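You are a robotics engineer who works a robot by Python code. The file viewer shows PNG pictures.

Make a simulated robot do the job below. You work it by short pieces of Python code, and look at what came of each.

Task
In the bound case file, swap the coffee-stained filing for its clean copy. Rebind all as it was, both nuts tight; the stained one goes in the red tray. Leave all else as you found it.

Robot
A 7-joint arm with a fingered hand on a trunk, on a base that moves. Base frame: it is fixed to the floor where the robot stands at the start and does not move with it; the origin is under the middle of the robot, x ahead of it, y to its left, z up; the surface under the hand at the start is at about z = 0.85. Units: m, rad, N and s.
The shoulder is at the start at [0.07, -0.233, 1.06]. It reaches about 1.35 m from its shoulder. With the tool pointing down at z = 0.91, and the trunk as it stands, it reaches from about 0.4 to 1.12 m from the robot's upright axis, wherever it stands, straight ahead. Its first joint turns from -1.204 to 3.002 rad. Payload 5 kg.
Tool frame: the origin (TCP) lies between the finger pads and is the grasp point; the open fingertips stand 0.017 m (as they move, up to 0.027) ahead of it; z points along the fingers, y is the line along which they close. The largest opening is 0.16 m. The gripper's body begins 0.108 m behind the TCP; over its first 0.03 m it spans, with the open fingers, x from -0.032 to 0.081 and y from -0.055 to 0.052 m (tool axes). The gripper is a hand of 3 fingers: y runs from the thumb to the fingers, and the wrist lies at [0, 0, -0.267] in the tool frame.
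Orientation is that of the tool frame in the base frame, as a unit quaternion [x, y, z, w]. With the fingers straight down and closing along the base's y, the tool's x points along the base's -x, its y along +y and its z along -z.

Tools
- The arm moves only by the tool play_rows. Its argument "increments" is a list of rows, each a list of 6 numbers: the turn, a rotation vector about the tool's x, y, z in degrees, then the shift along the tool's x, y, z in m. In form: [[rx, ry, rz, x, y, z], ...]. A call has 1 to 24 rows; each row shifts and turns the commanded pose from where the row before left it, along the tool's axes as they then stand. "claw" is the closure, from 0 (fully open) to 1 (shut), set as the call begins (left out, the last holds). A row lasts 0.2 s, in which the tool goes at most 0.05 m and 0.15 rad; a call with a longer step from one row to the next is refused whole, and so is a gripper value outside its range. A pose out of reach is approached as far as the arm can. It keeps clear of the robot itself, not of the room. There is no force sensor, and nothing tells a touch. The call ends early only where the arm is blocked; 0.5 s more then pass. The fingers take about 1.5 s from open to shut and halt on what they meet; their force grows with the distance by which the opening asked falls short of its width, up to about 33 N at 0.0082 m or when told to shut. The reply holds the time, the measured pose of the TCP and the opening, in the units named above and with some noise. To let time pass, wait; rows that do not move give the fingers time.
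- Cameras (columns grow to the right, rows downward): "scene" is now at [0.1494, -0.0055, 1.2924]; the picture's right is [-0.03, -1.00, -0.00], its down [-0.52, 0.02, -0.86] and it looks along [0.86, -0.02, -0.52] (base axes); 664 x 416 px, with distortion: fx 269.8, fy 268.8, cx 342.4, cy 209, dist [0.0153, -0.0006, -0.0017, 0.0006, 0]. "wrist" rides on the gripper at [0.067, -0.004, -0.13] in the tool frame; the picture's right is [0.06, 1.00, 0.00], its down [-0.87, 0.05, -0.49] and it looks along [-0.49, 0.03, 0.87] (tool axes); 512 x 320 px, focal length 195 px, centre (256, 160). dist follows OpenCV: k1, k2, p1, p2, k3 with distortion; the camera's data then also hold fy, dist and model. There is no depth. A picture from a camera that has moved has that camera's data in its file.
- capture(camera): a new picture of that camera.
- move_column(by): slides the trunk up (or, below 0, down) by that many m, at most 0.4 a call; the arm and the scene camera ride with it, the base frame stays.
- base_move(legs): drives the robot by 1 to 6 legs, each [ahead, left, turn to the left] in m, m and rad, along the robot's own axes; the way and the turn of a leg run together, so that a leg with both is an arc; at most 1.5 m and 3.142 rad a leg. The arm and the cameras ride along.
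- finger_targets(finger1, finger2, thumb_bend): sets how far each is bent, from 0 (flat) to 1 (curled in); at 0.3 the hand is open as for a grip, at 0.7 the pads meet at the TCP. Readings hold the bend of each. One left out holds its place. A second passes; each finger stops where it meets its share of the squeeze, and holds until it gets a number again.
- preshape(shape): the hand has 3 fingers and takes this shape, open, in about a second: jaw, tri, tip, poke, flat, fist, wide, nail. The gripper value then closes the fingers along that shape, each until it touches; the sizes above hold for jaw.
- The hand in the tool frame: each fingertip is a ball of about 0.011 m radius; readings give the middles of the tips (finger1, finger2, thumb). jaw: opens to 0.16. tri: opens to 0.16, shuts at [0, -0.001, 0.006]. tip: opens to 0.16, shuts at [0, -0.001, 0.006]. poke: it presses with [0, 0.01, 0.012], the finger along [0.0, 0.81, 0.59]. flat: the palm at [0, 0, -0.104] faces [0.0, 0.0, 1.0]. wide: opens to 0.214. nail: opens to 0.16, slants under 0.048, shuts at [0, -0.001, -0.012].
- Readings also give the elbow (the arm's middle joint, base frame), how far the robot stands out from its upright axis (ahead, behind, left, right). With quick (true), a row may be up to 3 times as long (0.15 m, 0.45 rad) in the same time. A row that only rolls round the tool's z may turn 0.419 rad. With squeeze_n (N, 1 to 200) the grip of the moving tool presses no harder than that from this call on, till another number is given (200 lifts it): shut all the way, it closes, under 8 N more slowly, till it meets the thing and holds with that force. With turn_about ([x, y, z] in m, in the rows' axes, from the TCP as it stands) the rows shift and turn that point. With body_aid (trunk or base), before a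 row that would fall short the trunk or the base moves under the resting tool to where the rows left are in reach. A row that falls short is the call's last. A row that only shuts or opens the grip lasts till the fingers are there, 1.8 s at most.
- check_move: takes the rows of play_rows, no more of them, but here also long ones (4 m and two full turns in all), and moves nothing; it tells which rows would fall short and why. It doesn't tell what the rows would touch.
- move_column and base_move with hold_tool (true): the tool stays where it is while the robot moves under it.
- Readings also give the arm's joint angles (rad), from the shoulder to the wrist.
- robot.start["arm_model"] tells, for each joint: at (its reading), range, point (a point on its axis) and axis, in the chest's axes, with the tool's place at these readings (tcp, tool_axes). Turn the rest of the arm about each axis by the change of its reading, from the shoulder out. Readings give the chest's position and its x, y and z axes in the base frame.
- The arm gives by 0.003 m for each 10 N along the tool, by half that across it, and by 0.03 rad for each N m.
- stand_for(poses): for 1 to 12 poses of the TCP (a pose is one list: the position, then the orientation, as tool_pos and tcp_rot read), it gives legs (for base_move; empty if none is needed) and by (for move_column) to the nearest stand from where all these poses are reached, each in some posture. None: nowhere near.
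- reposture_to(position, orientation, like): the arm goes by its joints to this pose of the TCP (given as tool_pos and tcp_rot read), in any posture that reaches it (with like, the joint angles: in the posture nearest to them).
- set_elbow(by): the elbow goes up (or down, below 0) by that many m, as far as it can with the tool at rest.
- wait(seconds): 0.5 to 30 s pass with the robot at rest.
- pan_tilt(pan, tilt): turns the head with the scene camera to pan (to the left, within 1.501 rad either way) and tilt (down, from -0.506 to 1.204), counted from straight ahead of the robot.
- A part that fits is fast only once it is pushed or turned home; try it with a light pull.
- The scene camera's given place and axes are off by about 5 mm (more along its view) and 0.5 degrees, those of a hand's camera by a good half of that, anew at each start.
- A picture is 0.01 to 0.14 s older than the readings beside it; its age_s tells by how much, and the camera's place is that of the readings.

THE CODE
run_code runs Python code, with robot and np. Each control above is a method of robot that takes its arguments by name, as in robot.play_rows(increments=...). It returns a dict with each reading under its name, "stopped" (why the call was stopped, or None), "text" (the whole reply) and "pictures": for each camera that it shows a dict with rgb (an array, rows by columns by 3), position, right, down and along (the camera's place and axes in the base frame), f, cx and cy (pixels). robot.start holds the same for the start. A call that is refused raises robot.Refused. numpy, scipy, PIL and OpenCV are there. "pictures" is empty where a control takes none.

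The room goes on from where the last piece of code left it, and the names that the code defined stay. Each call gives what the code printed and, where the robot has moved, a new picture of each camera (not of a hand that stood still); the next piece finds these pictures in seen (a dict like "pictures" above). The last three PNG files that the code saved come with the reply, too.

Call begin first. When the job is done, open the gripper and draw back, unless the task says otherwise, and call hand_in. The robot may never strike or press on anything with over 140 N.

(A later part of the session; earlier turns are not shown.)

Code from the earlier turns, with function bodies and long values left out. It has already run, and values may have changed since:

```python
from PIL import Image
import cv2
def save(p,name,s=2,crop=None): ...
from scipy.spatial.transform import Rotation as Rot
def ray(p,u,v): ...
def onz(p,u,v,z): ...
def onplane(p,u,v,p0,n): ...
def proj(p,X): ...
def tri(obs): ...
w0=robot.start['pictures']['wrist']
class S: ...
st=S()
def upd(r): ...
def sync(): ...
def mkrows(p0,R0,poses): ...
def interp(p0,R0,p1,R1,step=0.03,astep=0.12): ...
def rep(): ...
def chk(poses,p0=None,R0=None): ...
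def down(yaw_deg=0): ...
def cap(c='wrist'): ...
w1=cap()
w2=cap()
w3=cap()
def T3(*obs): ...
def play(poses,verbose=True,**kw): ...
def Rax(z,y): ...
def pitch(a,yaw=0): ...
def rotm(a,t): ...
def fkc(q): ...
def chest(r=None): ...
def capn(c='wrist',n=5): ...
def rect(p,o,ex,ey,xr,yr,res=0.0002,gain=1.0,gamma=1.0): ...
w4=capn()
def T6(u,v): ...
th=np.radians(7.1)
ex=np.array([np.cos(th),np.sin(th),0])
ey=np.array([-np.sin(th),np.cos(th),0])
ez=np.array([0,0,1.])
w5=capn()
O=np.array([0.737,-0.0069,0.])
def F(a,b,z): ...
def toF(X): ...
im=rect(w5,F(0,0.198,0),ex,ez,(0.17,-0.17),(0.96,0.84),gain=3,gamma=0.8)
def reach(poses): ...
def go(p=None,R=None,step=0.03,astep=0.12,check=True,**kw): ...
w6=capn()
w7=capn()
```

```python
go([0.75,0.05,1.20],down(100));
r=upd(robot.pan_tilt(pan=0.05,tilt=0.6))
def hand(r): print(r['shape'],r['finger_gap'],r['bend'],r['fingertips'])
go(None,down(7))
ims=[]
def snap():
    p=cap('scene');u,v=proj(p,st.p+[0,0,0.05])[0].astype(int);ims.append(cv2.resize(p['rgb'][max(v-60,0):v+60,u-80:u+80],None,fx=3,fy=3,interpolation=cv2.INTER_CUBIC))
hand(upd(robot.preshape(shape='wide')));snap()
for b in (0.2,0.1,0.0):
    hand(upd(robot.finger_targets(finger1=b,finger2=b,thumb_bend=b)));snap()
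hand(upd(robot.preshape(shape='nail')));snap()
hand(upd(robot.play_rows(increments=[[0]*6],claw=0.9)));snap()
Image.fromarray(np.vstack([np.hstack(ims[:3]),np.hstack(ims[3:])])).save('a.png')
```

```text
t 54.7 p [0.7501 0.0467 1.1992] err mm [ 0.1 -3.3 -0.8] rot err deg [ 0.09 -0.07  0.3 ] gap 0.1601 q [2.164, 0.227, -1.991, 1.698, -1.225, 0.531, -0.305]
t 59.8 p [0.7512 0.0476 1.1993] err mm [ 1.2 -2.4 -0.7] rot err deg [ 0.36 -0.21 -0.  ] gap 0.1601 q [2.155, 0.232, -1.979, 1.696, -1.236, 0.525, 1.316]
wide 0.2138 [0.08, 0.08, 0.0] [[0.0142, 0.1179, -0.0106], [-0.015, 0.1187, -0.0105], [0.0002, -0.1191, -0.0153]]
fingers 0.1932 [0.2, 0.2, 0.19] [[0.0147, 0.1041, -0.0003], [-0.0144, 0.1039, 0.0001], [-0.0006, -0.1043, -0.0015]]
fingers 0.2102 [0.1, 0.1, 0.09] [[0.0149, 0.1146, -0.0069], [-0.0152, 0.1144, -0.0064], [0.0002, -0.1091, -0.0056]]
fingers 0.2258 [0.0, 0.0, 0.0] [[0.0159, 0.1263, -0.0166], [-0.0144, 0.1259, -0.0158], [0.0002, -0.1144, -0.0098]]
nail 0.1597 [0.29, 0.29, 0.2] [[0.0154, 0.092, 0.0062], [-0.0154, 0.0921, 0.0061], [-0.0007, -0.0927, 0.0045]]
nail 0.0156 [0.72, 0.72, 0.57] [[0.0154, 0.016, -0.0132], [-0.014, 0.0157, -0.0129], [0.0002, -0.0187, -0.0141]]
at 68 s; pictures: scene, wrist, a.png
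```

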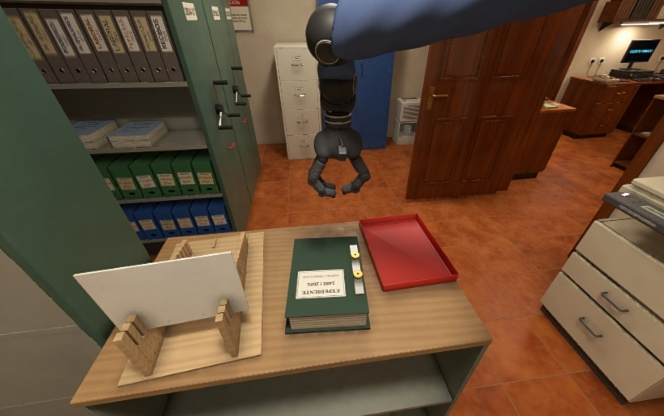

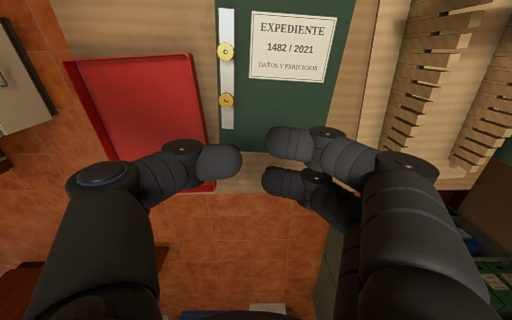

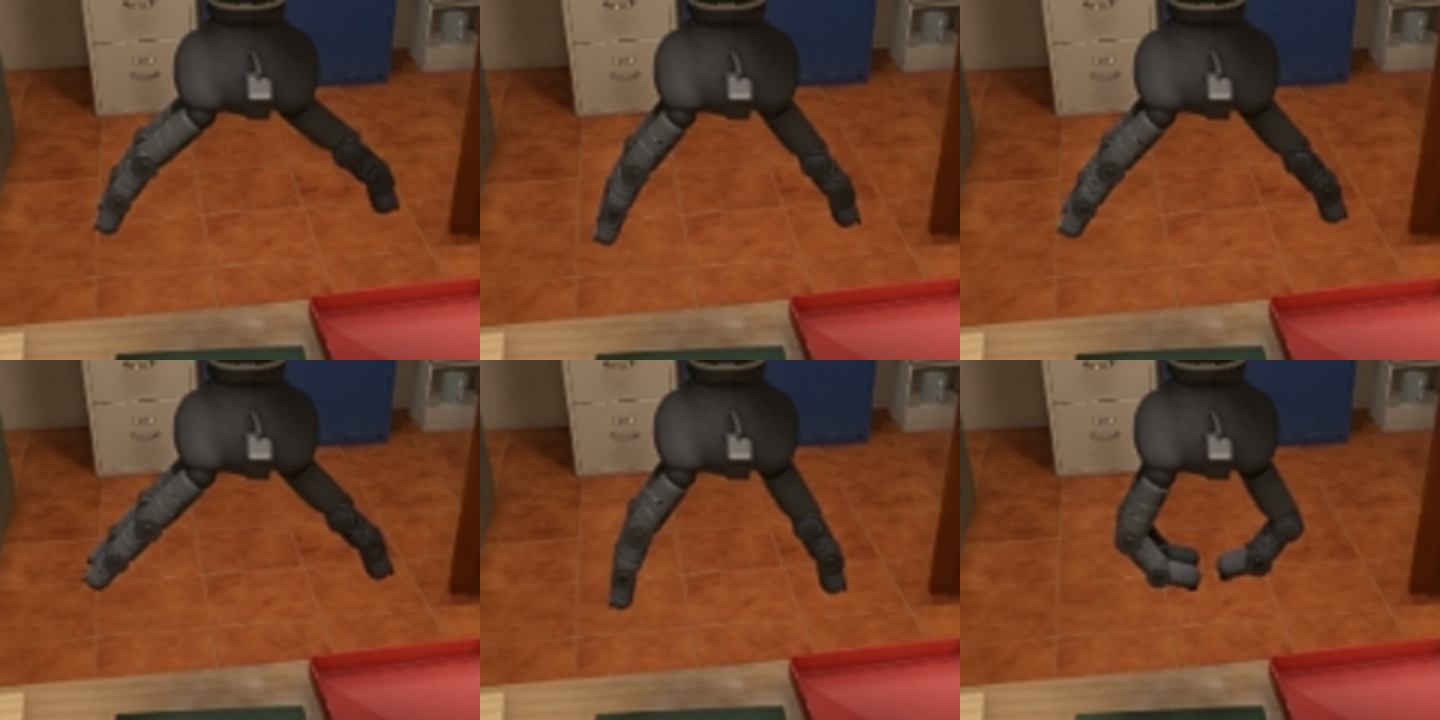

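```python
hand(upd(robot.preshape(shape='jaw')))
st.off=np.zeros(3); st.Roff=Rot.identity()
def mv(p=None,R=None,tol=0.0006,it=2,verbose=True,**kw):
    """go to the measured pose p,R, with a learned offset and up to `it` corrections"""
    p=st.dp if p is None else np.array(p,float); R=st.dR if R is None else R
    go(p+st.off,st.Roff*R,verbose=False,**kw); st.dp,st.dR=p.copy(),R
    for i in range(it):
        e=p-st.p; er=(R*st.R.inv())
        if np.linalg.norm(e)<tol and er.magnitude()<0.004: break
        if np.linalg.norm(e)>0.008: print('large error, no correction'); break
        st.off=st.off+e; st.Roff=Rot.from_rotvec(er.as_rotvec()*0.7)*st.Roff
        go(p+st.off,st.Roff*R,verbose=False,check=False)
    if verbose: rp()
def rp(): print('t',st.r['t'],'p',st.p,'err',np.round((st.p-st.dp)*1000,1),'rerr',np.round((st.R*st.dR.inv()).as_rotvec(degrees=True),2),'off',np.round(st.off*1000,1),'gap',st.r['finger_gap'],'q',st.r['joint angles'])
st.dp,st.dR=st.cp.copy(),st.cR
views=[]
for p,yaw in [((0.70,0.04,1.02),7),((0.70,0.04,1.10),7),((0.69,0.05,1.02),-60),((0.70,0.05,1.02),97),((0.72,0.04,1.03),187),((0.69,0.04,1.10),187)]:
    mv(p,down(yaw)); views.append(capn(n=4))
Image.fromarray(np.vstack([np.hstack([v['rgb'] for v in views[:3]]),np.hstack([v['rgb'] for v in views[3:]])])).save('a.png')
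```

```text
jaw 0.1597 [0.31, 0.31, 0.32] [[0.0147, 0.0876, 0.0064], [-0.0143, 0.0879, 0.0071], [0.0002, -0.0891, 0.0057]]
t 71.7 p [0.6998 0.0412 1.0217] err [-0.2  1.2  1.7] rerr [-0.11 -0.12 -0.  ] off [-1.6  1.3  2.1] gap 0.1597 q [1.967, 0.246, -2.04, 1.859, -1.117, 0.26, 1.459]
t 73.6 p [0.6988 0.0386 1.1006] err [-1.2 -1.4  0.6] rerr [-0.03  0.46 -0.  ] off [-1.3  1.1  0.9] gap 0.1597 q [2.053, 0.267, -1.984, 1.855, -1.178, 0.37, 1.442]
t 76.9 p [0.6892 0.0512 1.0206] err [-0.8  1.2  0.6] rerr [-0.16 -0.04  0.25] off [-1.4  1.2  1.1] gap 0.1597 q [1.88, 0.265, -1.916, 1.855, -1.244, 0.209, 2.615]
t 83.1 p [0.6994 0.0505 1.0201] err [-0.6  0.5  0.1] rerr [-0.01  0.16 -0.19] off [-1.7  1.1  0.3] gap 0.1597 q [2.082, 0.162, -2.208, 1.864, -0.918, 0.335, -0.042]
t 87.2 p [0.7198 0.0395 1.0312] err [-0.2 -0.5  1.2] rerr [-0. -0. -0.] off [-1.5  0.5  1.9] gap 0.1597 q [2.107, 0.164, -2.239, 1.833, -0.897, 0.37, -1.648]
t 89.3 p [0.6896 0.0404 1.0997] err [-0.4  0.4 -0.3] rerr [-0. -0. -0.] off [-2.1  2.3  0.6] gap 0.1597 q [2.197, 0.199, -2.173, 1.904, -0.946, 0.435, -1.607]
at 89 s; pictures: scene, wrist, a.png
```

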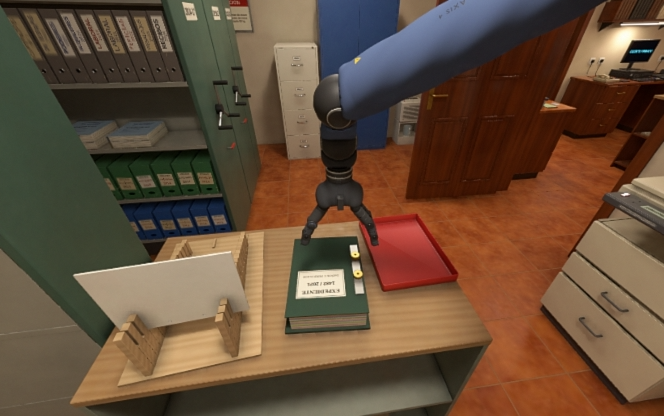

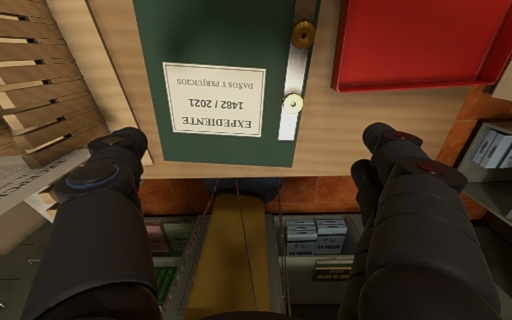

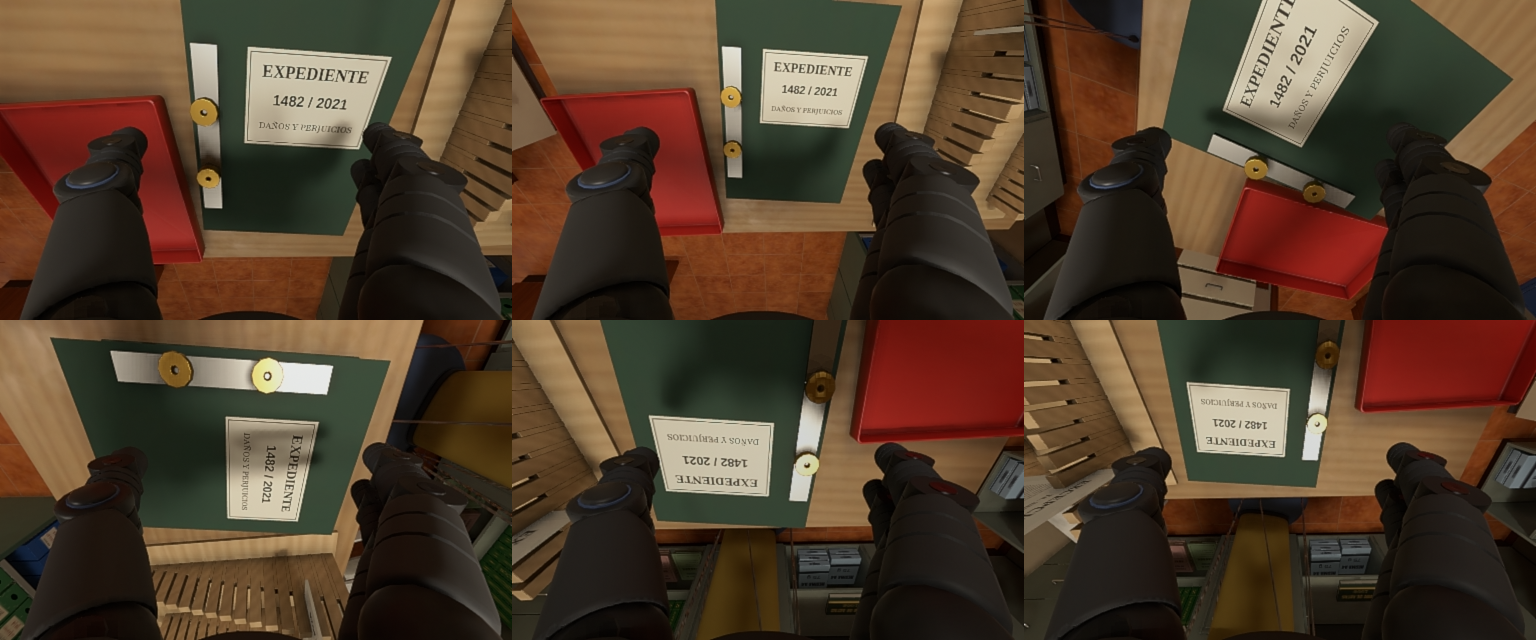

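```python
import time
t0=time.time();rs=[robot.capture(camera='wrist') for i in range(10)];print(time.time()-t0)
print(rs[0].keys())
P=np.array([r['pictures']['wrist']['position'] for r in rs]);print(P)
print(np.array([r['pictures']['wrist']['along'] for r in rs]))
print([r.get('tool_pos') for r in rs])
t0=time.time();rs=[robot.wait(seconds=0.5) for i in range(6)];print(time.time()-t0)
print(np.array([r['tool_pos']+r['tcp_rot']+r['joint angles'] for r in rs]))
```

```text
6.506281614303589
dict_keys(['stopped', 'text', 'taken', 'pictures'])
[[0.7534 0.0531 1.2288]
 [0.7534 0.0531 1.2288]
 [0.7534 0.0531 1.2288]
 [0.7534 0.0531 1.2288]
 [0.7534 0.0531 1.2288]
 [0.7534 0.0531 1.2288]
 [0.7534 0.0531 1.2288]
 [0.7534 0.0531 1.2288]
 [0.7534 0.0531 1.2288]
 [0.7534 0.0531 1.2288]]
[[-0.4828 -0.0902 -0.8711]
 [-0.4828 -0.0902 -0.8711]
 [-0.4828 -0.0902 -0.8711]
 [-0.4828 -0.0902 -0.8711]
 [-0.4828 -0.0902 -0.8711]
 [-0.4828 -0.0902 -0.8711]
 [-0.4828 -0.0902 -0.8711]
 [-0.4828 -0.0902 -0.8711]
 [-0.4828 -0.0902 -0.8711]
 [-0.4828 -0.0902 -0.8711]]
[None, None, None, None, None, None, None, None, None, None]
2.8792548179626465
[[ 0.6899  0.0405  1.0995  0.998   0.061   0.      0.      2.197   0.199  -2.173   1.904  -0.946   0.435  -1.607 ]
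 [ 0.6898  0.0405  1.0995  0.998   0.061   0.      0.      2.197   0.199  -2.173   1.904  -0.946   0.435  -1.607 ]
 [ 0.6898  0.0405  1.0996  0.998   0.061   0.      0.      2.197   0.199  -2.173   1.904  -0.946   0.435  -1.607 ]
 [ 0.6898  0.0405  1.0996  0.998   0.061   0.      0.      2.197   0.199  -2.173   1.904  -0.946   0.435  -1.607 ]
 [ 0.6898  0.0405  1.0996  0.998   0.061   0.      0.      2.197   0.199  -2.173   1.904  -0.946   0.435  -1.607 ]
 [ 0.6898  0.0405  1.0996  0.998   0.061   0.      0.      2.197   0.199  -2.173   1.904  -0.946   0.435  -1.607 ]]
at 92 s; pictures: scene, wrist
```

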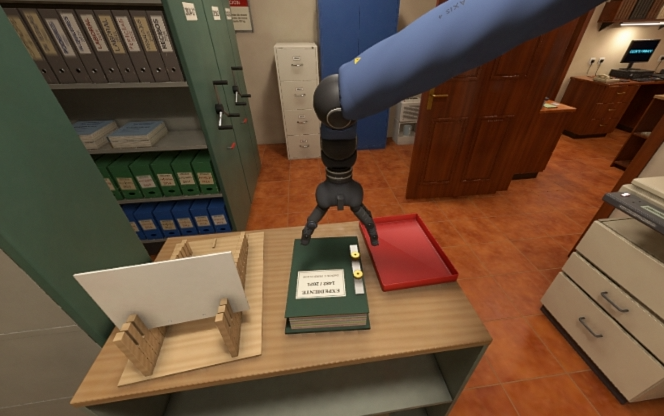

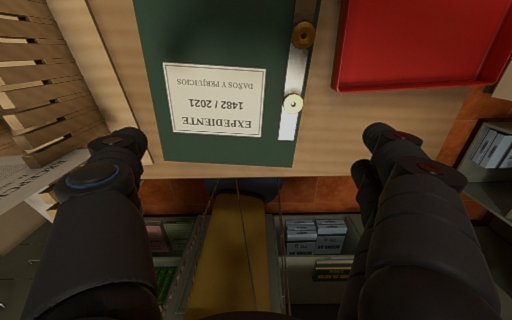

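```python
from scipy.optimize import least_squares
from scipy.ndimage import map_coordinates, gaussian_filter1d
CAL=np.zeros(7)  # camera-frame rot (3), shift(3), f scale
def cal(p,c=None):
    c=CAL if c is None else c
    if p.get('calibrated'): return p
    M=np.stack([p['right'],p['down'],p['along']],1)
    U,_,Vt=np.linalg.svd(M);M=U@Vt
    M2=M@Rot.from_rotvec(c[:3]).as_matrix()
    q=dict(p);q['position']=np.array(p['position'])+M@c[3:6];q['right'],q['down'],q['along']=M2.T;q['f']=p['f']*(1+c[6]);q['calibrated']=True
    return q
def gray(p): return p.get('f32',p['rgb'].astype(np.float32)).mean(2)
def edgepts(p,A,B,n=20,w=5,pol=0,img=None,thr=6,inner=None):
    g=gray(p) if img is None else img
    ts=np.linspace(0.06,0.94,n);X=np.array(A)[None]+(np.array(B)-np.array(A))[None]*ts[:,None]
    uv=proj(p,X);a,b=proj(p,[A,B]);d=(b-a)/np.linalg.norm(b-a);nr=np.array([-d[1],d[0]])
    if inner is not None and (proj(p,inner)[0]-a)@nr<0: nr=-nr
    s=np.arange(-w,w+.01,0.1);out=[]
    for c in uv:
        if not(w+2<c[0]<g.shape[1]-w-2 and w+2<c[1]<g.shape[0]-w-2): continue
        pr=np.mean([map_coordinates(g,[c[1]+s*nr[1]+k*d[1],c[0]+s*nr[0]+k*d[0]],order=1) for k in(-1.5,-.5,.5,1.5)],0)
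        gr=gaussian_filter1d(pr,6,order=1,mode='nearest')*10
        gr=gr*pol if pol else abs(gr)
        i=np.argmax(gr)
        if gr[i]>thr and 3<i<len(s)-4: out.append(c+s[i]*nr)
    return np.array(out).reshape(-1,2)
def linedist(p,A,B,pts):
    a,b=proj(p,[A,B]);d=(b-a)/np.linalg.norm(b-a);return (pts-a)@np.array([-d[1],d[0]])
def rectc(cx,cy,z,th,L,W):
    e1=np.array([np.cos(th),np.sin(th),0]);e2=np.array([-np.sin(th),np.cos(th),0]);c=np.array([cx,cy,z])
    return [c+a*L/2*e1+b*W/2*e2 for a,b in((-1,-1),(1,-1),(1,1),(-1,1))]
lab=np.array([0.675,0.098,0.934,th,0.102,0.142])
allv=views+[w0,w1,w2,w5]
x=np.r_[lab,np.zeros(7)]
for itn in range(3):
    obs=[]
    for v in allv:
        q=cal(v,x[6:]);cs=rectc(*x[:6])
        obs.append([edgepts(q,cs[i],cs[(i+1)%4],pol=1,w=6 if itn==0 else 3,inner=x[:3],thr=20) for i in range(4)])
    def res(x):
        cs=rectc(*x[:6]);r=[]
        for v,o in zip(allv,obs):
            q=cal(v,x[6:])
            for i in range(4):
                if len(o[i]): r.append(linedist(q,cs[i],cs[(i+1)%4],o[i]))
        return np.r_[np.concatenate(r),x[6:9]/0.005,x[9:12]/0.003,x[12]/0.002]
    s=least_squares(res,x,loss='soft_l1',f_scale=0.3,x_scale=0.001);x=s.x
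    print(x,np.median(abs(s.fun)),np.std(s.fun))
for v,o in zip(allv,obs):
    q=cal(v,x[6:]);cs=rectc(*x[:6]);print([round(float(np.median(linedist(q,cs[i],cs[(i+1)%4],o[i]))),2) if len(o[i]) else None for i in range(4)])
print(np.degrees(x[3]))
```

```text
[ 0.675   0.0982  0.9359  0.119   0.1009  0.1407  0.0044 -0.0001  0.005   0.0009  0.0031  0.0006 -0.0006] 0.19270572519534584 0.4140887728255025
[ 0.675   0.0982  0.9359  0.119   0.1009  0.1407  0.0045 -0.      0.005   0.0009  0.0032  0.0006 -0.0006] 0.19903069983991237 0.4146234947935517
[ 0.675   0.0982  0.936   0.1191  0.1009  0.1407  0.0045 -0.      0.005   0.0009  0.0032  0.0005 -0.0006] 0.19896408416889136 0.41413988268781793
[-0.3, -0.2, 0.5, 0.05]
[1.15, -0.1, -0.7, 0.2]
[-0.6, 0.1, 1.89, 0.1]
[-0.05, 0.5, 0.15, -0.2]
[-0.15, -0.4, -0.4, -0.05]
[-0.05, -0.4, -0.3, -0.05]
[-0.09, 0.15, 0.79, None]
[0.4, -0.1, -0.0, 0.1]
[0.6, 0.2, 0.1, -0.05]
[0.25, 0.2, 0.1, -0.0]
6.822998508857021
at 92 s; pictures: none, as the robot has not moved
```

```python
CAL=x[6:].copy(); LAB=x[:6].copy()
V=[cal(v) for v in views]; VA=[cal(v) for v in allv]
def fitrect(ps,x0,pol,w=4,thr=8,fix=(),edges=(0,1,2,3),n=30,img=None):
    x=np.array(x0,float);free=[i for i in range(6) if i not in fix]
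    for itn in range(3):
        cs=rectc(*x)
        obs=[[edgepts(q,cs[i],cs[(i+1)%4],n=n,pol=pol,w=w if itn==0 else 2.5,inner=x[:3],thr=thr,img=None if img is None else img(q)) if i in edges else [] for i in range(4)] for q in ps]
        def res(y):
            z=x.copy();z[free]=y;cs=rectc(*z)
            return np.r_[np.concatenate([linedist(q,cs[i],cs[(i+1)%4],o[i]) for q,o in zip(ps,obs) for i in range(4) if len(o[i])]),(y-np.array(x0)[free])/0.05]
        s=least_squares(res,x[free],loss='cauchy',f_scale=0.3,x_scale=0.001);x[free]=s.x
    print('fit',x,'deg',round(np.degrees(x[3]),2),'med',round(np.median(abs(s.fun)),2),len(s.fun));return x
redch=lambda q:q.get('f32',q['rgb'].astype(np.float32))[...,0]
COV=fitrect(VA,[0.726,0.087,0.935,0.119,0.31,0.225],-1,img=redch)
STR=fitrect(VA,[0.738,-0.007,0.942,0.119,0.2,0.024],1)
th=0.1191;ex=np.array([np.cos(th),np.sin(th),0]);ey=np.array([-np.sin(th),np.cos(th),0])
rows=[]
for c in ([0.698,-0.0115,0.958],[0.7769,-0.002,0.958]):
    rows.append(np.hstack([rect(q,c,[0,-1,0],[-1,0,0],(-0.025,0.025),(-0.025,0.025),gain=1.3) for q in V]))
im=np.vstack(rows).copy()
for i in range(6):
    for j in range(2): cv2.circle(im,(125+250*i,125+250*j),70,(0,255,255),1);cv2.drawMarker(im,(125+250*i,125+250*j),(0,255,255),cv2.MARKER_CROSS,10)
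Image.fromarray(im).save('a.png')
```

```text
fit [0.727  0.0867 0.9334 0.1194 0.3143 0.226 ] deg 6.84 med 0.31 818
fit [ 0.7382 -0.0055  0.9433  0.1185  0.2011  0.0245] deg 6.79 med 0.2 976
at 92 s; pictures: a.png
```

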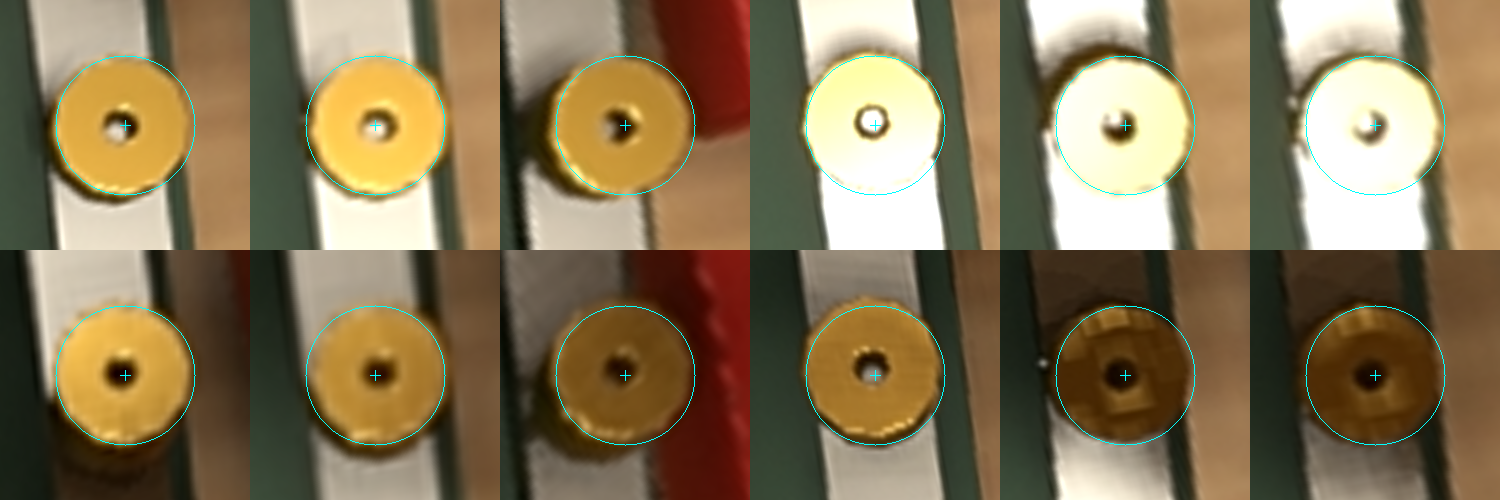

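```python
N1=np.array([0.6983,-0.0107]);N2=np.array([0.7776,-0.0013])
mv([0.62,0.0,1.20],down(97),it=0);mv([0.55,0.0,1.30],down(0),it=0)
ims=[]
def snap(s=4):
    p=cap('scene');u,v=proj(p,st.p+[0,0,0.05])[0].astype(int);ims.append(cv2.resize(p['rgb'][max(v-55,0):max(v-55,0)+110,u-60:u+60],None,fx=s,fy=s,interpolation=cv2.INTER_CUBIC))
def claw(c,n=1,**kw):
    r=upd(robot.play_rows(increments=[[0]*6]*n,claw=c,**kw));hand(r);return r
for sh in('jaw','tri','tip'):
    hand(upd(robot.preshape(shape=sh)));claw(0.7);claw(0.825);snap()
hand(upd(robot.preshape(shape='jaw')));claw(1.0);snap()
hand(upd(robot.preshape(shape='nail')));claw(0.7);claw(0.825);snap()
hand(upd(robot.preshape(shape='poke')));snap()
Image.fromarray(np.vstack([np.hstack(ims[:3]),np.hstack(ims[3:])])).save('a.png')
```

```text
t 95.6 p [0.6181 0.0004 1.1987] err [-1.9  0.4 -1.3] rerr [0.08 0.09 0.13] off [-2.1  2.3  0.6] gap 0.1597 q [2.241, 0.365, -1.946, 2.063, -1.171, 0.492, -0.017]
t 99.0 p [ 0.549  -0.0009  1.2995] err [-1.  -0.9 -0.5] rerr [-0.11 -0.34  0.11] off [-2.1  2.3  0.6] gap 0.1597 q [2.398, 0.398, -1.841, 2.143, -1.204, 0.663, 1.763]
jaw 0.1597 [0.3, 0.3, 0.3] [[0.0153, 0.0904, 0.0056], [-0.0149, 0.0902, 0.0057], [-0.0001, -0.0919, 0.0053]]
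jaw 0.0472 [0.58, 0.58, 0.58] [[0.0157, 0.034, 0.0049], [-0.0148, 0.0339, 0.0057], [-0.0001, -0.0353, 0.0041]]
jaw 0.0261 [0.65, 0.65, 0.64] [[0.0155, 0.021, 0.0051], [-0.0147, 0.0211, 0.0046], [-0.0003, -0.0197, 0.0034]]
tri 0.1598 [0.31, 0.31, 0.31] [[0.0158, 0.0893, 0.0066], [-0.0149, 0.0891, 0.0069], [-0.0002, -0.0893, 0.0058]]
tri 0.0438 [0.61, 0.61, 0.59] [[0.0151, 0.0288, 0.0053], [-0.0142, 0.0288, 0.0047], [-0.0002, -0.0321, 0.004]]
tri 0.0281 [0.63, 0.63, 0.63] [[0.0145, 0.025, 0.0053], [-0.0147, 0.0246, 0.0064], [0.0002, -0.0263, 0.0054]]
tip 0.1592 [0.31, 0.31, 0.32] [[0.0151, 0.0893, 0.0072], [-0.015, 0.0889, 0.0075], [0.0007, -0.089, 0.0059]]
tip 0.0474 [0.58, 0.58, 0.58] [[0.0154, 0.0343, 0.0057], [-0.0145, 0.0341, 0.0059], [-0.0001, -0.035, 0.0052]]
tip 0.0263 [0.65, 0.65, 0.64] [[0.0145, 0.021, 0.0051], [-0.0147, 0.0202, 0.0049], [-0.0008, -0.022, 0.0034]]
jaw 0.1597 [0.31, 0.31, 0.32] [[0.015, 0.0885, 0.0068], [-0.0157, 0.0895, 0.0065], [0.0001, -0.0888, 0.0052]]
jaw 0.0166 [0.66, 0.66, 0.65] [[0.0149, 0.0177, 0.0059], [-0.0156, 0.0176, 0.0056], [0.0007, -0.0232, 0.0053]]
nail 0.1497 [0.32, 0.32, 0.33] [[0.015, 0.0847, 0.0081], [-0.0154, 0.0849, 0.0083], [0.0001, -0.0891, 0.006]]
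nail 0.0488 [0.62, 0.62, 0.47] [[0.0152, 0.034, -0.0125], [-0.0156, 0.0336, -0.0118], [0.0001, -0.0359, -0.0122]]
nail 0.0253 [0.7, 0.7, 0.54] [[0.0152, 0.0221, -0.0129], [-0.0153, 0.0219, -0.0128], [0.001, -0.0238, -0.0135]]
poke 0.0001 [0.7, 0.71, 1.0] [[0.0138, 0.0241, -0.0201], [-0.0153, 0.0241, -0.0194], [0.0001, 0.0321, -0.0159]]
at 127 s; pictures: scene, wrist, a.png
```

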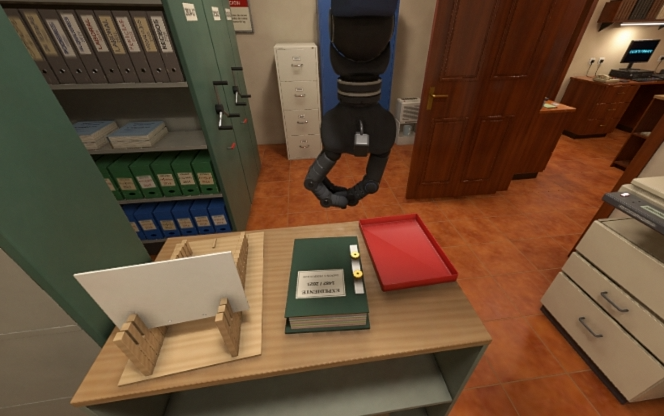

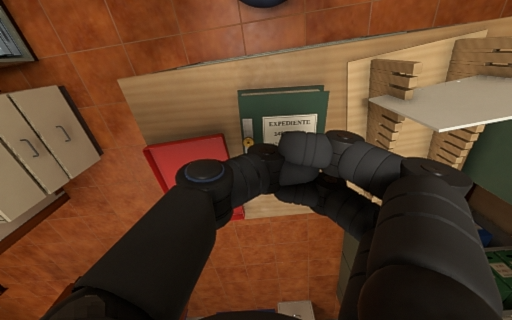

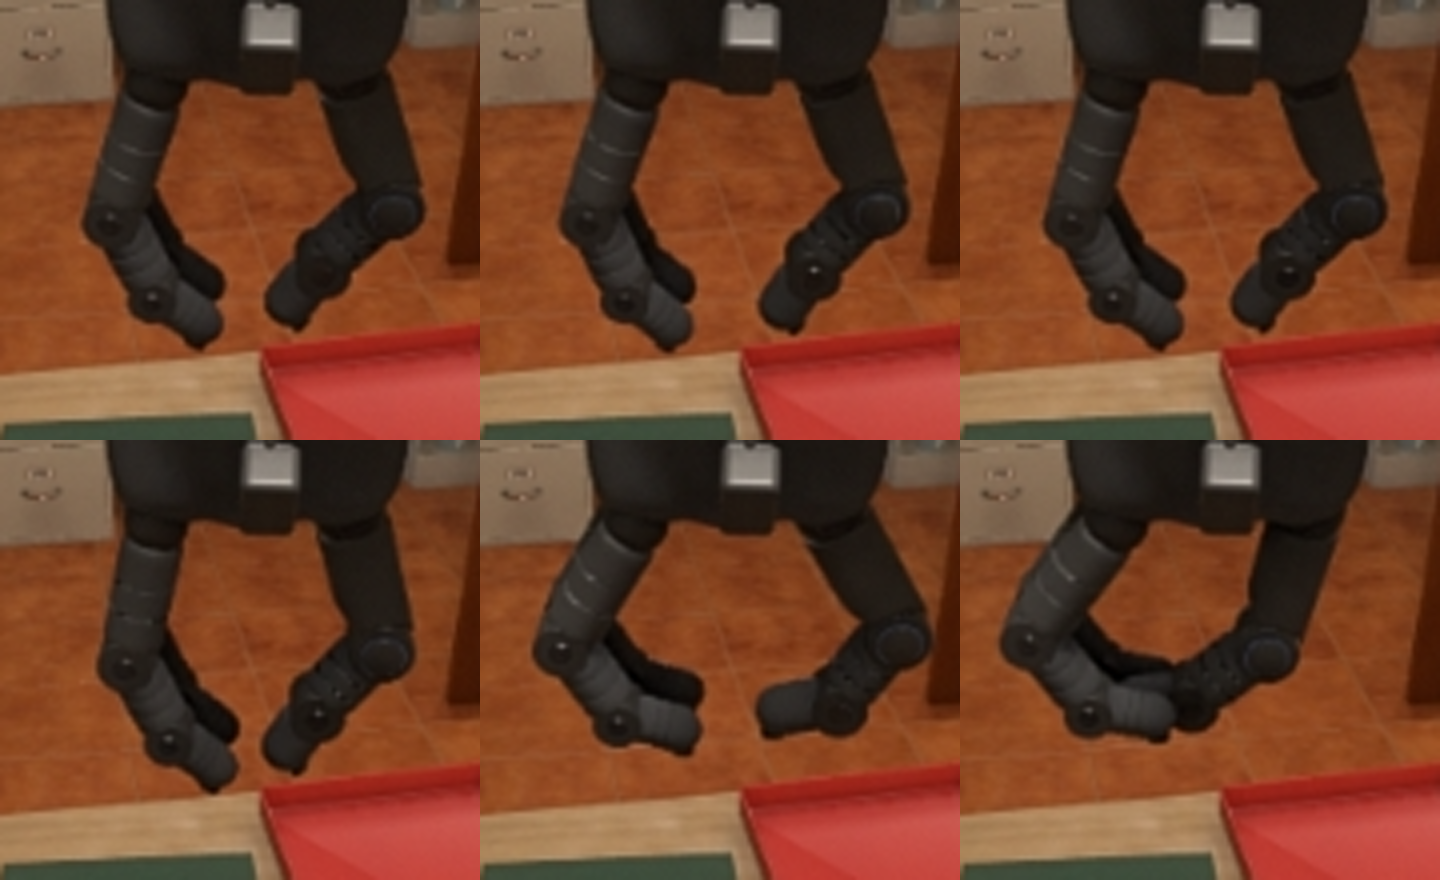

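```python
hand(upd(robot.preshape(shape='jaw')))
W4=cal(w4)
O=np.array([0.738,-0.006,0.])
def ruler(im,y0,res,ys,flip=True,x=0):
    im=im.copy()
    for z in ys:
        r=int(round((y0-z)/res)); cv2.line(im,(x,r),(x+25,r),(0,255,255),1); cv2.putText(im,'%.3f'%z,(x+28,r+4),cv2.FONT_HERSHEY_SIMPLEX,0.45,(0,255,255),1)
    return im
a=rect(W4,F(-0.04-0.010,0,0),ey,ez,(0.03,-0.03),(0.97,0.93),res=0.0001,gain=1.5,gamma=0.8);a=ruler(a,0.97,0.0001,np.arange(0.935,0.97,0.005))
b=rect(W4,F(-0.10,0,0),ey,ez,(0.03,-0.03),(0.97,0.93),res=0.0001,gain=1.5,gamma=0.8);b=ruler(b,0.97,0.0001,np.arange(0.935,0.97,0.005))
Image.fromarray(np.hstack([a,b])).save('a.png')
c=rect(W4,F(-0.1485,0,0),ey,ez,(0.22,-0.04),(0.945,0.845),res=0.00015,gain=2,gamma=0.7);c=ruler(c,0.945,0.00015,np.arange(0.85,0.945,0.005),x=800)
for y in(0.198,-0.012): u=int((0.22-y)/0.00015);cv2.line(c,(u,0),(u,60),(0,255,255),1);cv2.line(c,(u,560),(u,660),(0,255,255),1)
Image.fromarray(c).save('b.png')
print(toF(COV[:3]),toF(STR[:3]))
```

```text
jaw 0.1597 [0.31, 0.31, 0.31] [[0.0144, 0.0876, 0.0066], [-0.0149, 0.0872, 0.0069], [-0.0002, -0.0855, 0.0078]]
[0.0001 0.0933 0.9334] [0.0003 0.0004 0.9433]
at 128 s; pictures: scene, wrist, a.png, b.png
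```

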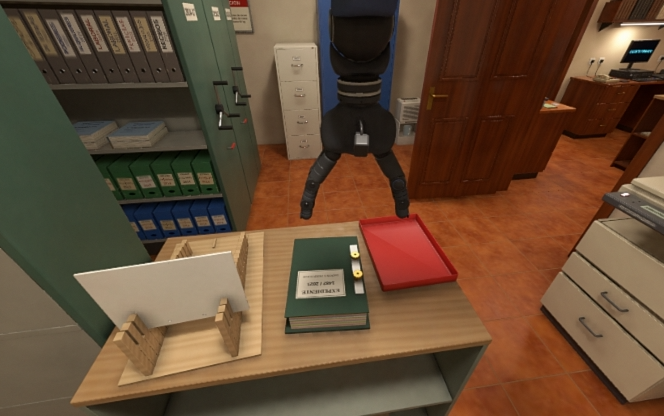

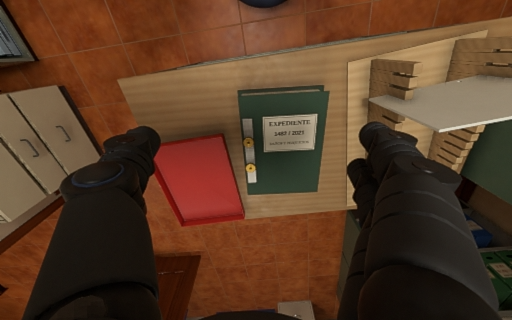

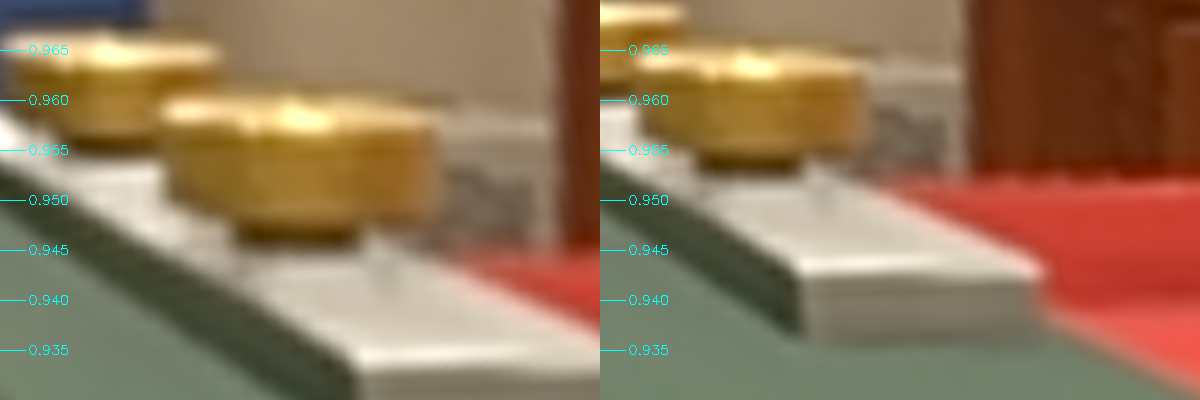

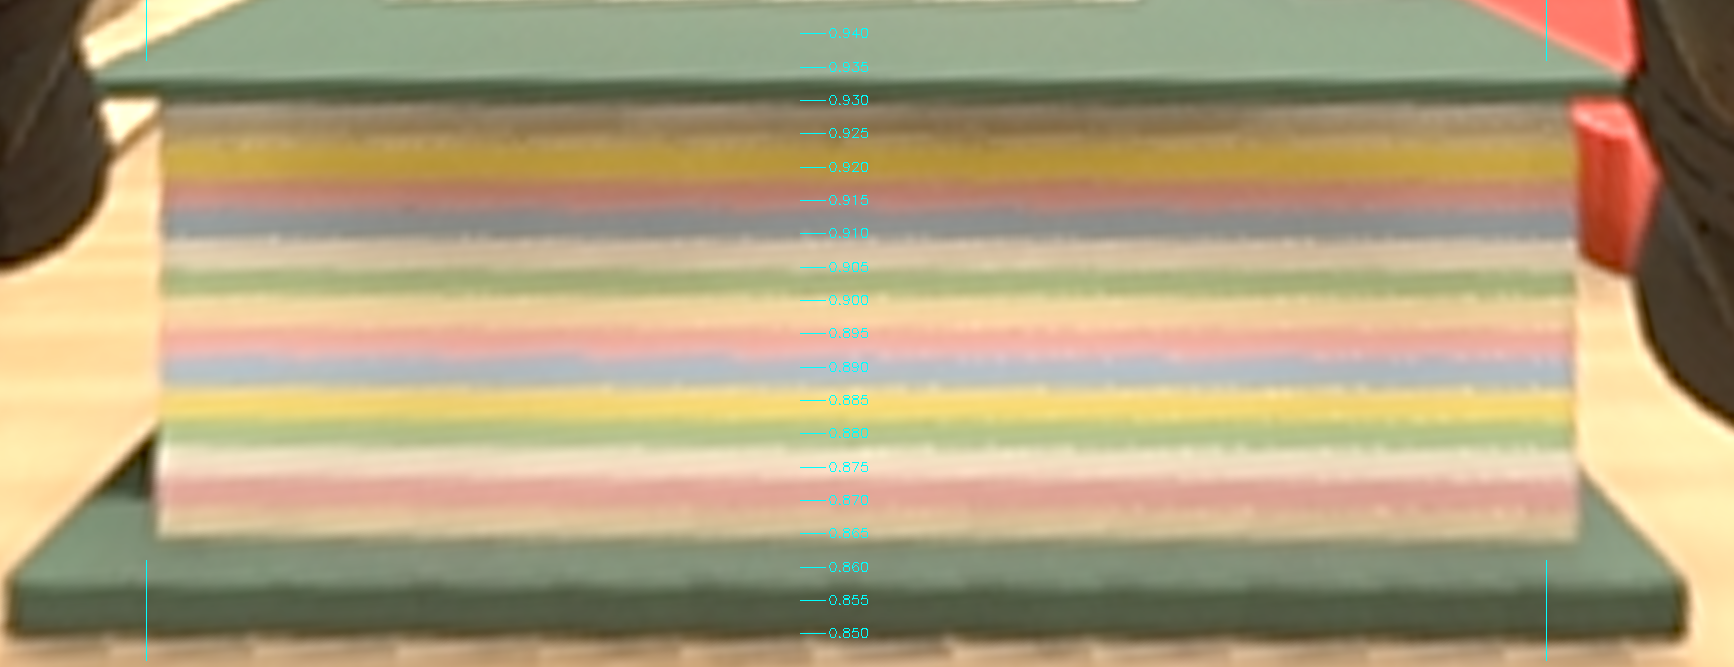

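```python
tv=[]
for p,yaw in [((0.62,-0.22,1.15),10),((0.85,-0.18,1.15),10),((0.72,-0.22,1.12),100),((0.93,0.12,1.10),10)]:
    mv(p,down(yaw),it=0); upd(robot.wait(seconds=0.5)); tv.append(cal(capn(n=2)))
def topview(q,z,xr=(1.15,0.40),yr=(0.45,-0.5),res=0.001,grid=0.05,gain=1.2):
    im=rect(q,[0,0,z],[0,1,0],[1,0,0],yr,xr,res=res,gain=gain).copy()
    for xx in np.arange(np.ceil(xr[1]/grid)*grid,xr[0],grid):
        r=int(round((xr[0]-xx)/res));cv2.line(im,(0,r),(12,r),(0,255,255),1);cv2.putText(im,'%.2f'%xx,(14,r+4),cv2.FONT_HERSHEY_SIMPLEX,0.35,(0,255,255),1)
        for yy in np.arange(np.ceil(yr[1]/grid)*grid,yr[0],grid): cv2.circle(im,(int(round((yr[0]-yy)/res)),r),1,(0,255,255),-1)
    for yy in np.arange(np.ceil(yr[1]/grid)*grid,yr[0],grid):
        c=int(round((yr[0]-yy)/res));cv2.putText(im,'%.2f'%yy,(c-14,10),cv2.FONT_HERSHEY_SIMPLEX,0.35,(0,255,255),1)
    return im
Image.fromarray(np.vstack([np.hstack([cv2.resize(v['rgb'],None,fx=1.5,fy=1.5,interpolation=cv2.INTER_CUBIC) for v in tv[i:i+2]]) for i in(0,2)])).save('a.png')
Image.fromarray(np.hstack([topview(tv[0],0.856,yr=(0.2,-0.5)),topview(tv[2],0.856,yr=(0.2,-0.5))])).save('b.png')
Image.fromarray(np.hstack([topview(tv[1],0.856,yr=(0.2,-0.5)),topview(tv[3],0.856,yr=(0.5,-0.2))])).save('c.png')
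```

```text
t 130.7 p [ 0.6185 -0.2198  1.1495] err [-1.5  0.2 -0.5] rerr [-0.26  0.32 -0.13] off [-2.1  2.3  0.6] gap 0.1597 q [2.279, 0.721, -2.142, 2.192, -1.223, 0.379, 1.211]
t 133.9 p [ 0.8501 -0.1784  1.1495] err [ 0.1  1.6 -0.5] rerr [-0.22 -0.13  0.1 ] off [-2.1  2.3  0.6] gap 0.1597 q [2.145, 0.445, -2.201, 1.587, -1.204, 0.497, 0.897]
t 137.7 p [ 0.7197 -0.2186  1.1188] err [-0.3  1.4 -1.2] rerr [-0.48 -0.04 -0.02] off [-2.1  2.3  0.6] gap 0.1597 q [2.218, 0.621, -2.222, 1.96, -1.162, 0.377, -0.501]
t 141.5 p [0.9294 0.1219 1.1001] err [-0.6  1.9  0.1] rerr [0.1  0.12 0.1 ] off [-2.1  2.3  0.6] gap 0.1597 q [1.941, -0.066, -2.122, 1.042, -1.253, 0.602, 0.929]
at 142 s; pictures: scene, wrist, a.png, b.png, c.png
```

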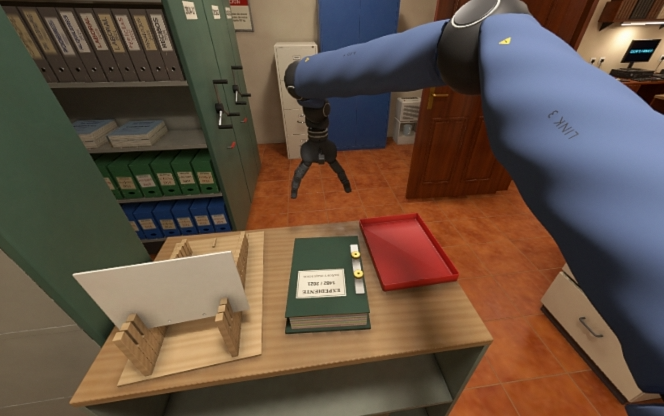

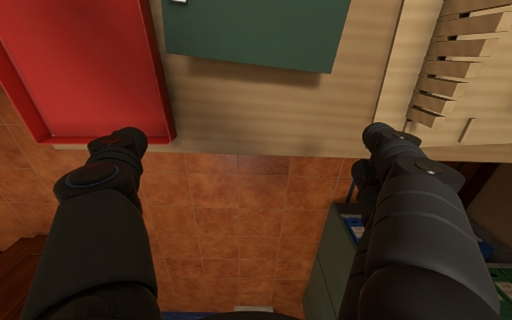

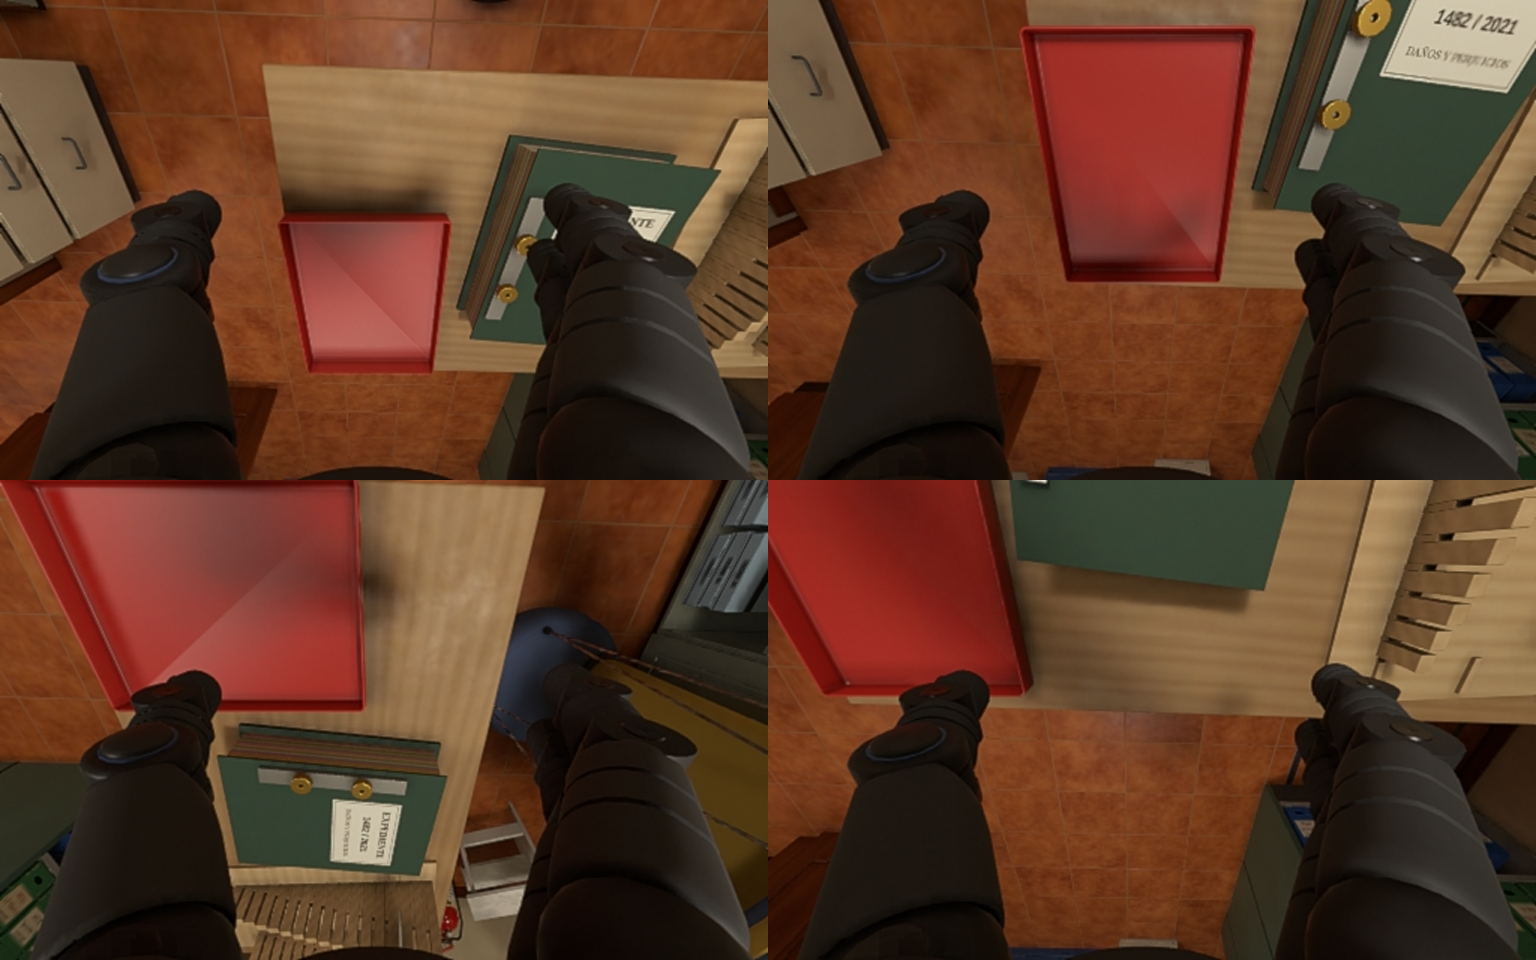

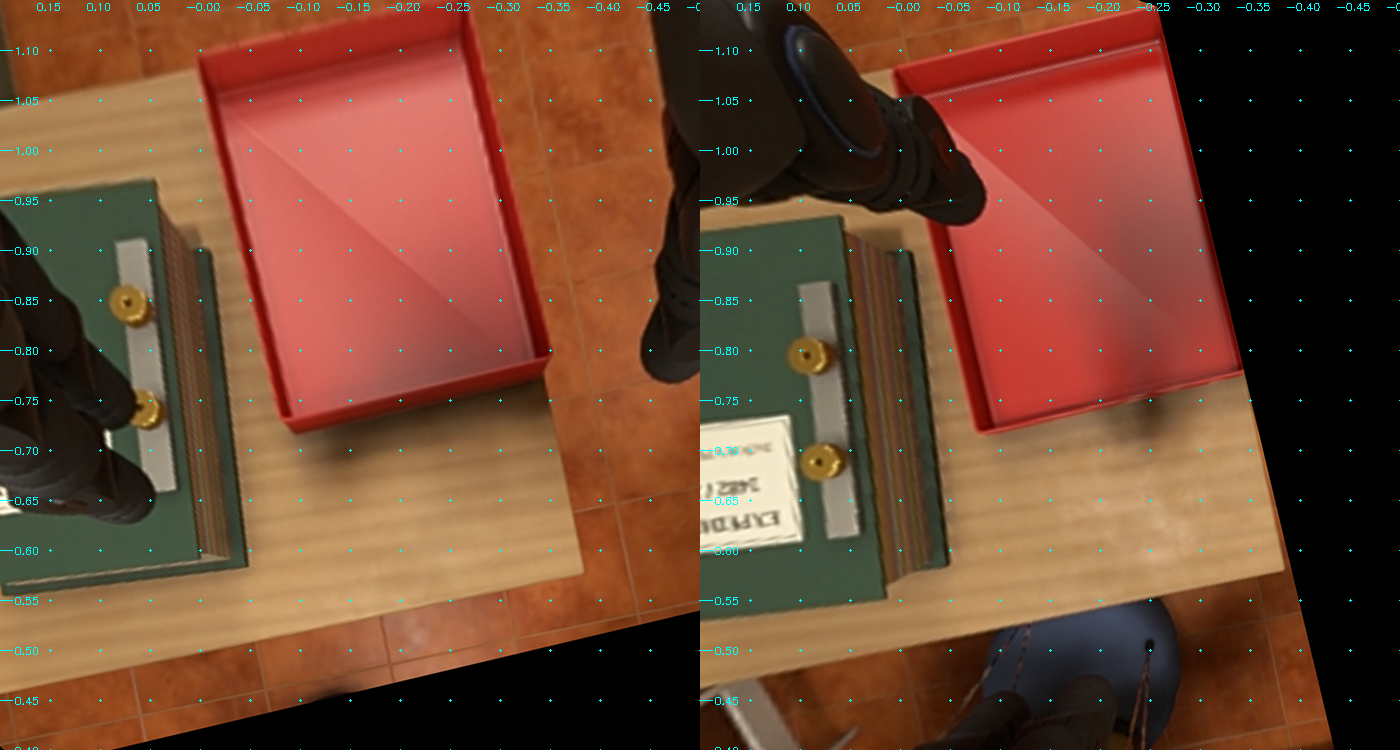

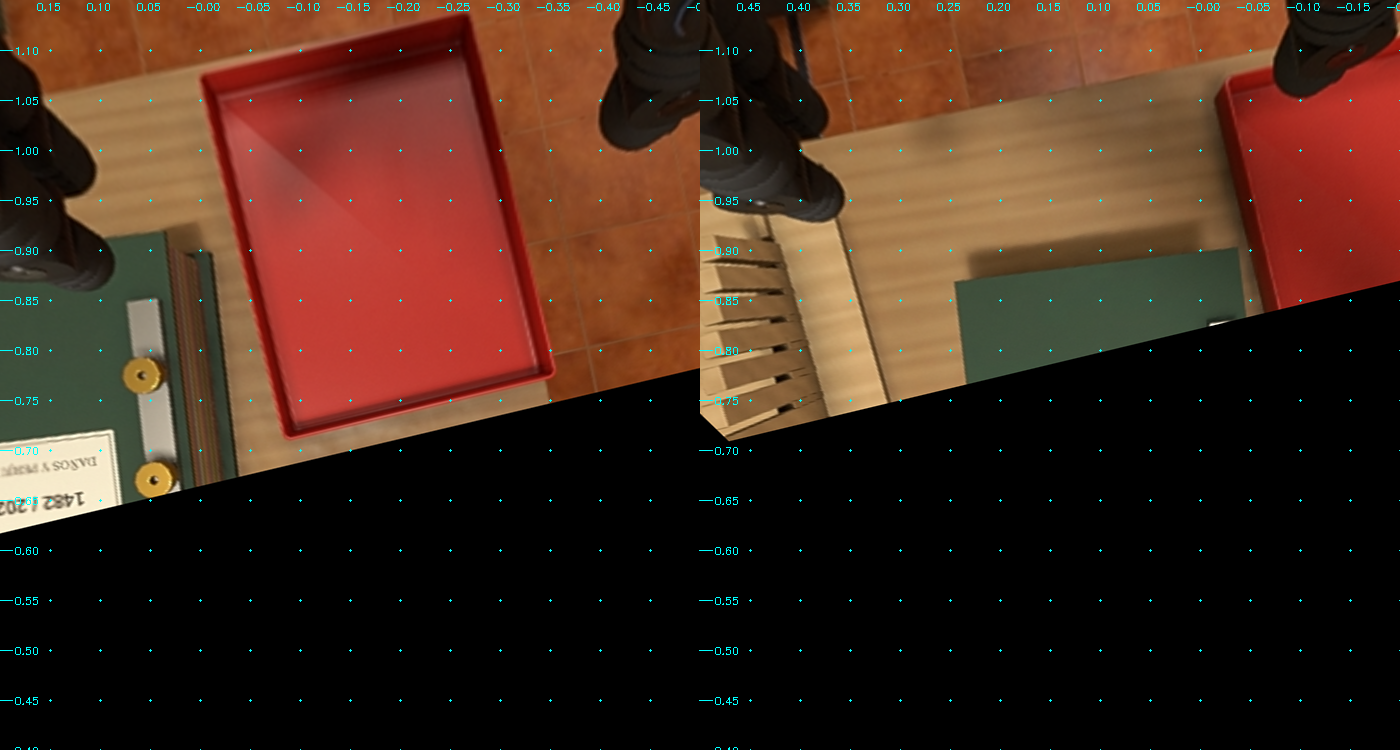

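```python
mv(F(0.0,0.05,1.03),down(7),it=0)
claw(0.82,n=3); hand(upd(robot.wait(seconds=1)))
mv(F(0.0,0.05,0.964))
def tipsW(r=None):
    r=r or st.r; return np.array(r['tool_pos'])+Rot.from_quat(r['tcp_rot']).apply(np.array(r['fingertips']))
for k in range(13):
    go(st.cp+[0,0,-0.001],verbose=False); upd(robot.wait(seconds=0.5))
    print(round(st.cp[2]-st.off[2],4),st.p,tipsW()[:,2],np.array(st.r['fingertips'])[:,1])
    if st.p[2]-(st.cp[2]-st.off[2])>0.003: break
go(st.cp+[0,0,0.04],verbose=False)
```

```text
t 144.1 p [0.7301 0.0453 1.0281] err [-2.   1.7 -1.9] rerr [-0.23 -0.01  0.11] off [-2.1  2.3  0.6] gap 0.1597 q [1.925, 0.246, -1.983, 1.77, -1.194, 0.267, 1.379]
jaw 0.0271 [0.63, 0.63, 0.63] [[0.0155, 0.025, 0.007], [-0.0157, 0.0246, 0.0076], [0.0003, -0.0262, 0.0043]]
jaw 0.0272 [0.63, 0.63, 0.63] [[0.0155, 0.025, 0.007], [-0.0153, 0.0254, 0.0074], [0.0003, -0.0262, 0.0043]]
t 151.3 p [0.7327 0.0437 0.9632] err [ 0.6  0.1 -0.8] rerr [-0.24  0.1  -0.12] off [-0.5  1.7  1.8] gap 0.0272 q [1.857, 0.232, -2.032, 1.749, -1.14, 0.202, 1.377]
0.963 [0.7327 0.0436 0.9634] [0.9563 0.9559 0.9592] [ 0.025   0.0254 -0.0262]
0.962 [0.7328 0.0426 0.9619] [0.9548 0.9544 0.9577] [ 0.025   0.0254 -0.0262]
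0.961 [0.7318 0.0438 0.9611] [0.954  0.9536 0.9569] [ 0.025   0.0254 -0.0262]
0.96 [0.7318 0.0439 0.9611] [0.954  0.9536 0.9569] [ 0.025   0.0254 -0.0262]
0.959 [0.7333 0.0453 0.9584] [0.9513 0.9509 0.9542] [ 0.025   0.0254 -0.0262]
0.958 [0.7318 0.0449 0.9571] [0.95   0.9496 0.9529] [ 0.025   0.0254 -0.0262]
0.957 [0.7319 0.0449 0.9571] [0.95   0.9496 0.9529] [ 0.025   0.0254 -0.0262]
0.956 [0.7326 0.0454 0.9565] [0.9494 0.949  0.9523] [ 0.025   0.0254 -0.0262]
0.955 [0.7315 0.0434 0.9546] [0.9475 0.9471 0.9504] [ 0.025   0.0254 -0.0262]
0.954 [0.7329 0.0447 0.9533] [0.9462 0.9458 0.9491] [ 0.025   0.0254 -0.0262]
0.953 [0.733  0.0446 0.9528] [0.9457 0.9453 0.9486] [ 0.025   0.0254 -0.0262]
0.952 [0.7322 0.0439 0.952 ] [0.9449 0.9445 0.9478] [ 0.025   0.0254 -0.0262]
0.951 [0.7323 0.0438 0.9515] [0.9444 0.944  0.9473] [ 0.025   0.0254 -0.0262]
at 164 s; pictures: scene, wrist
```

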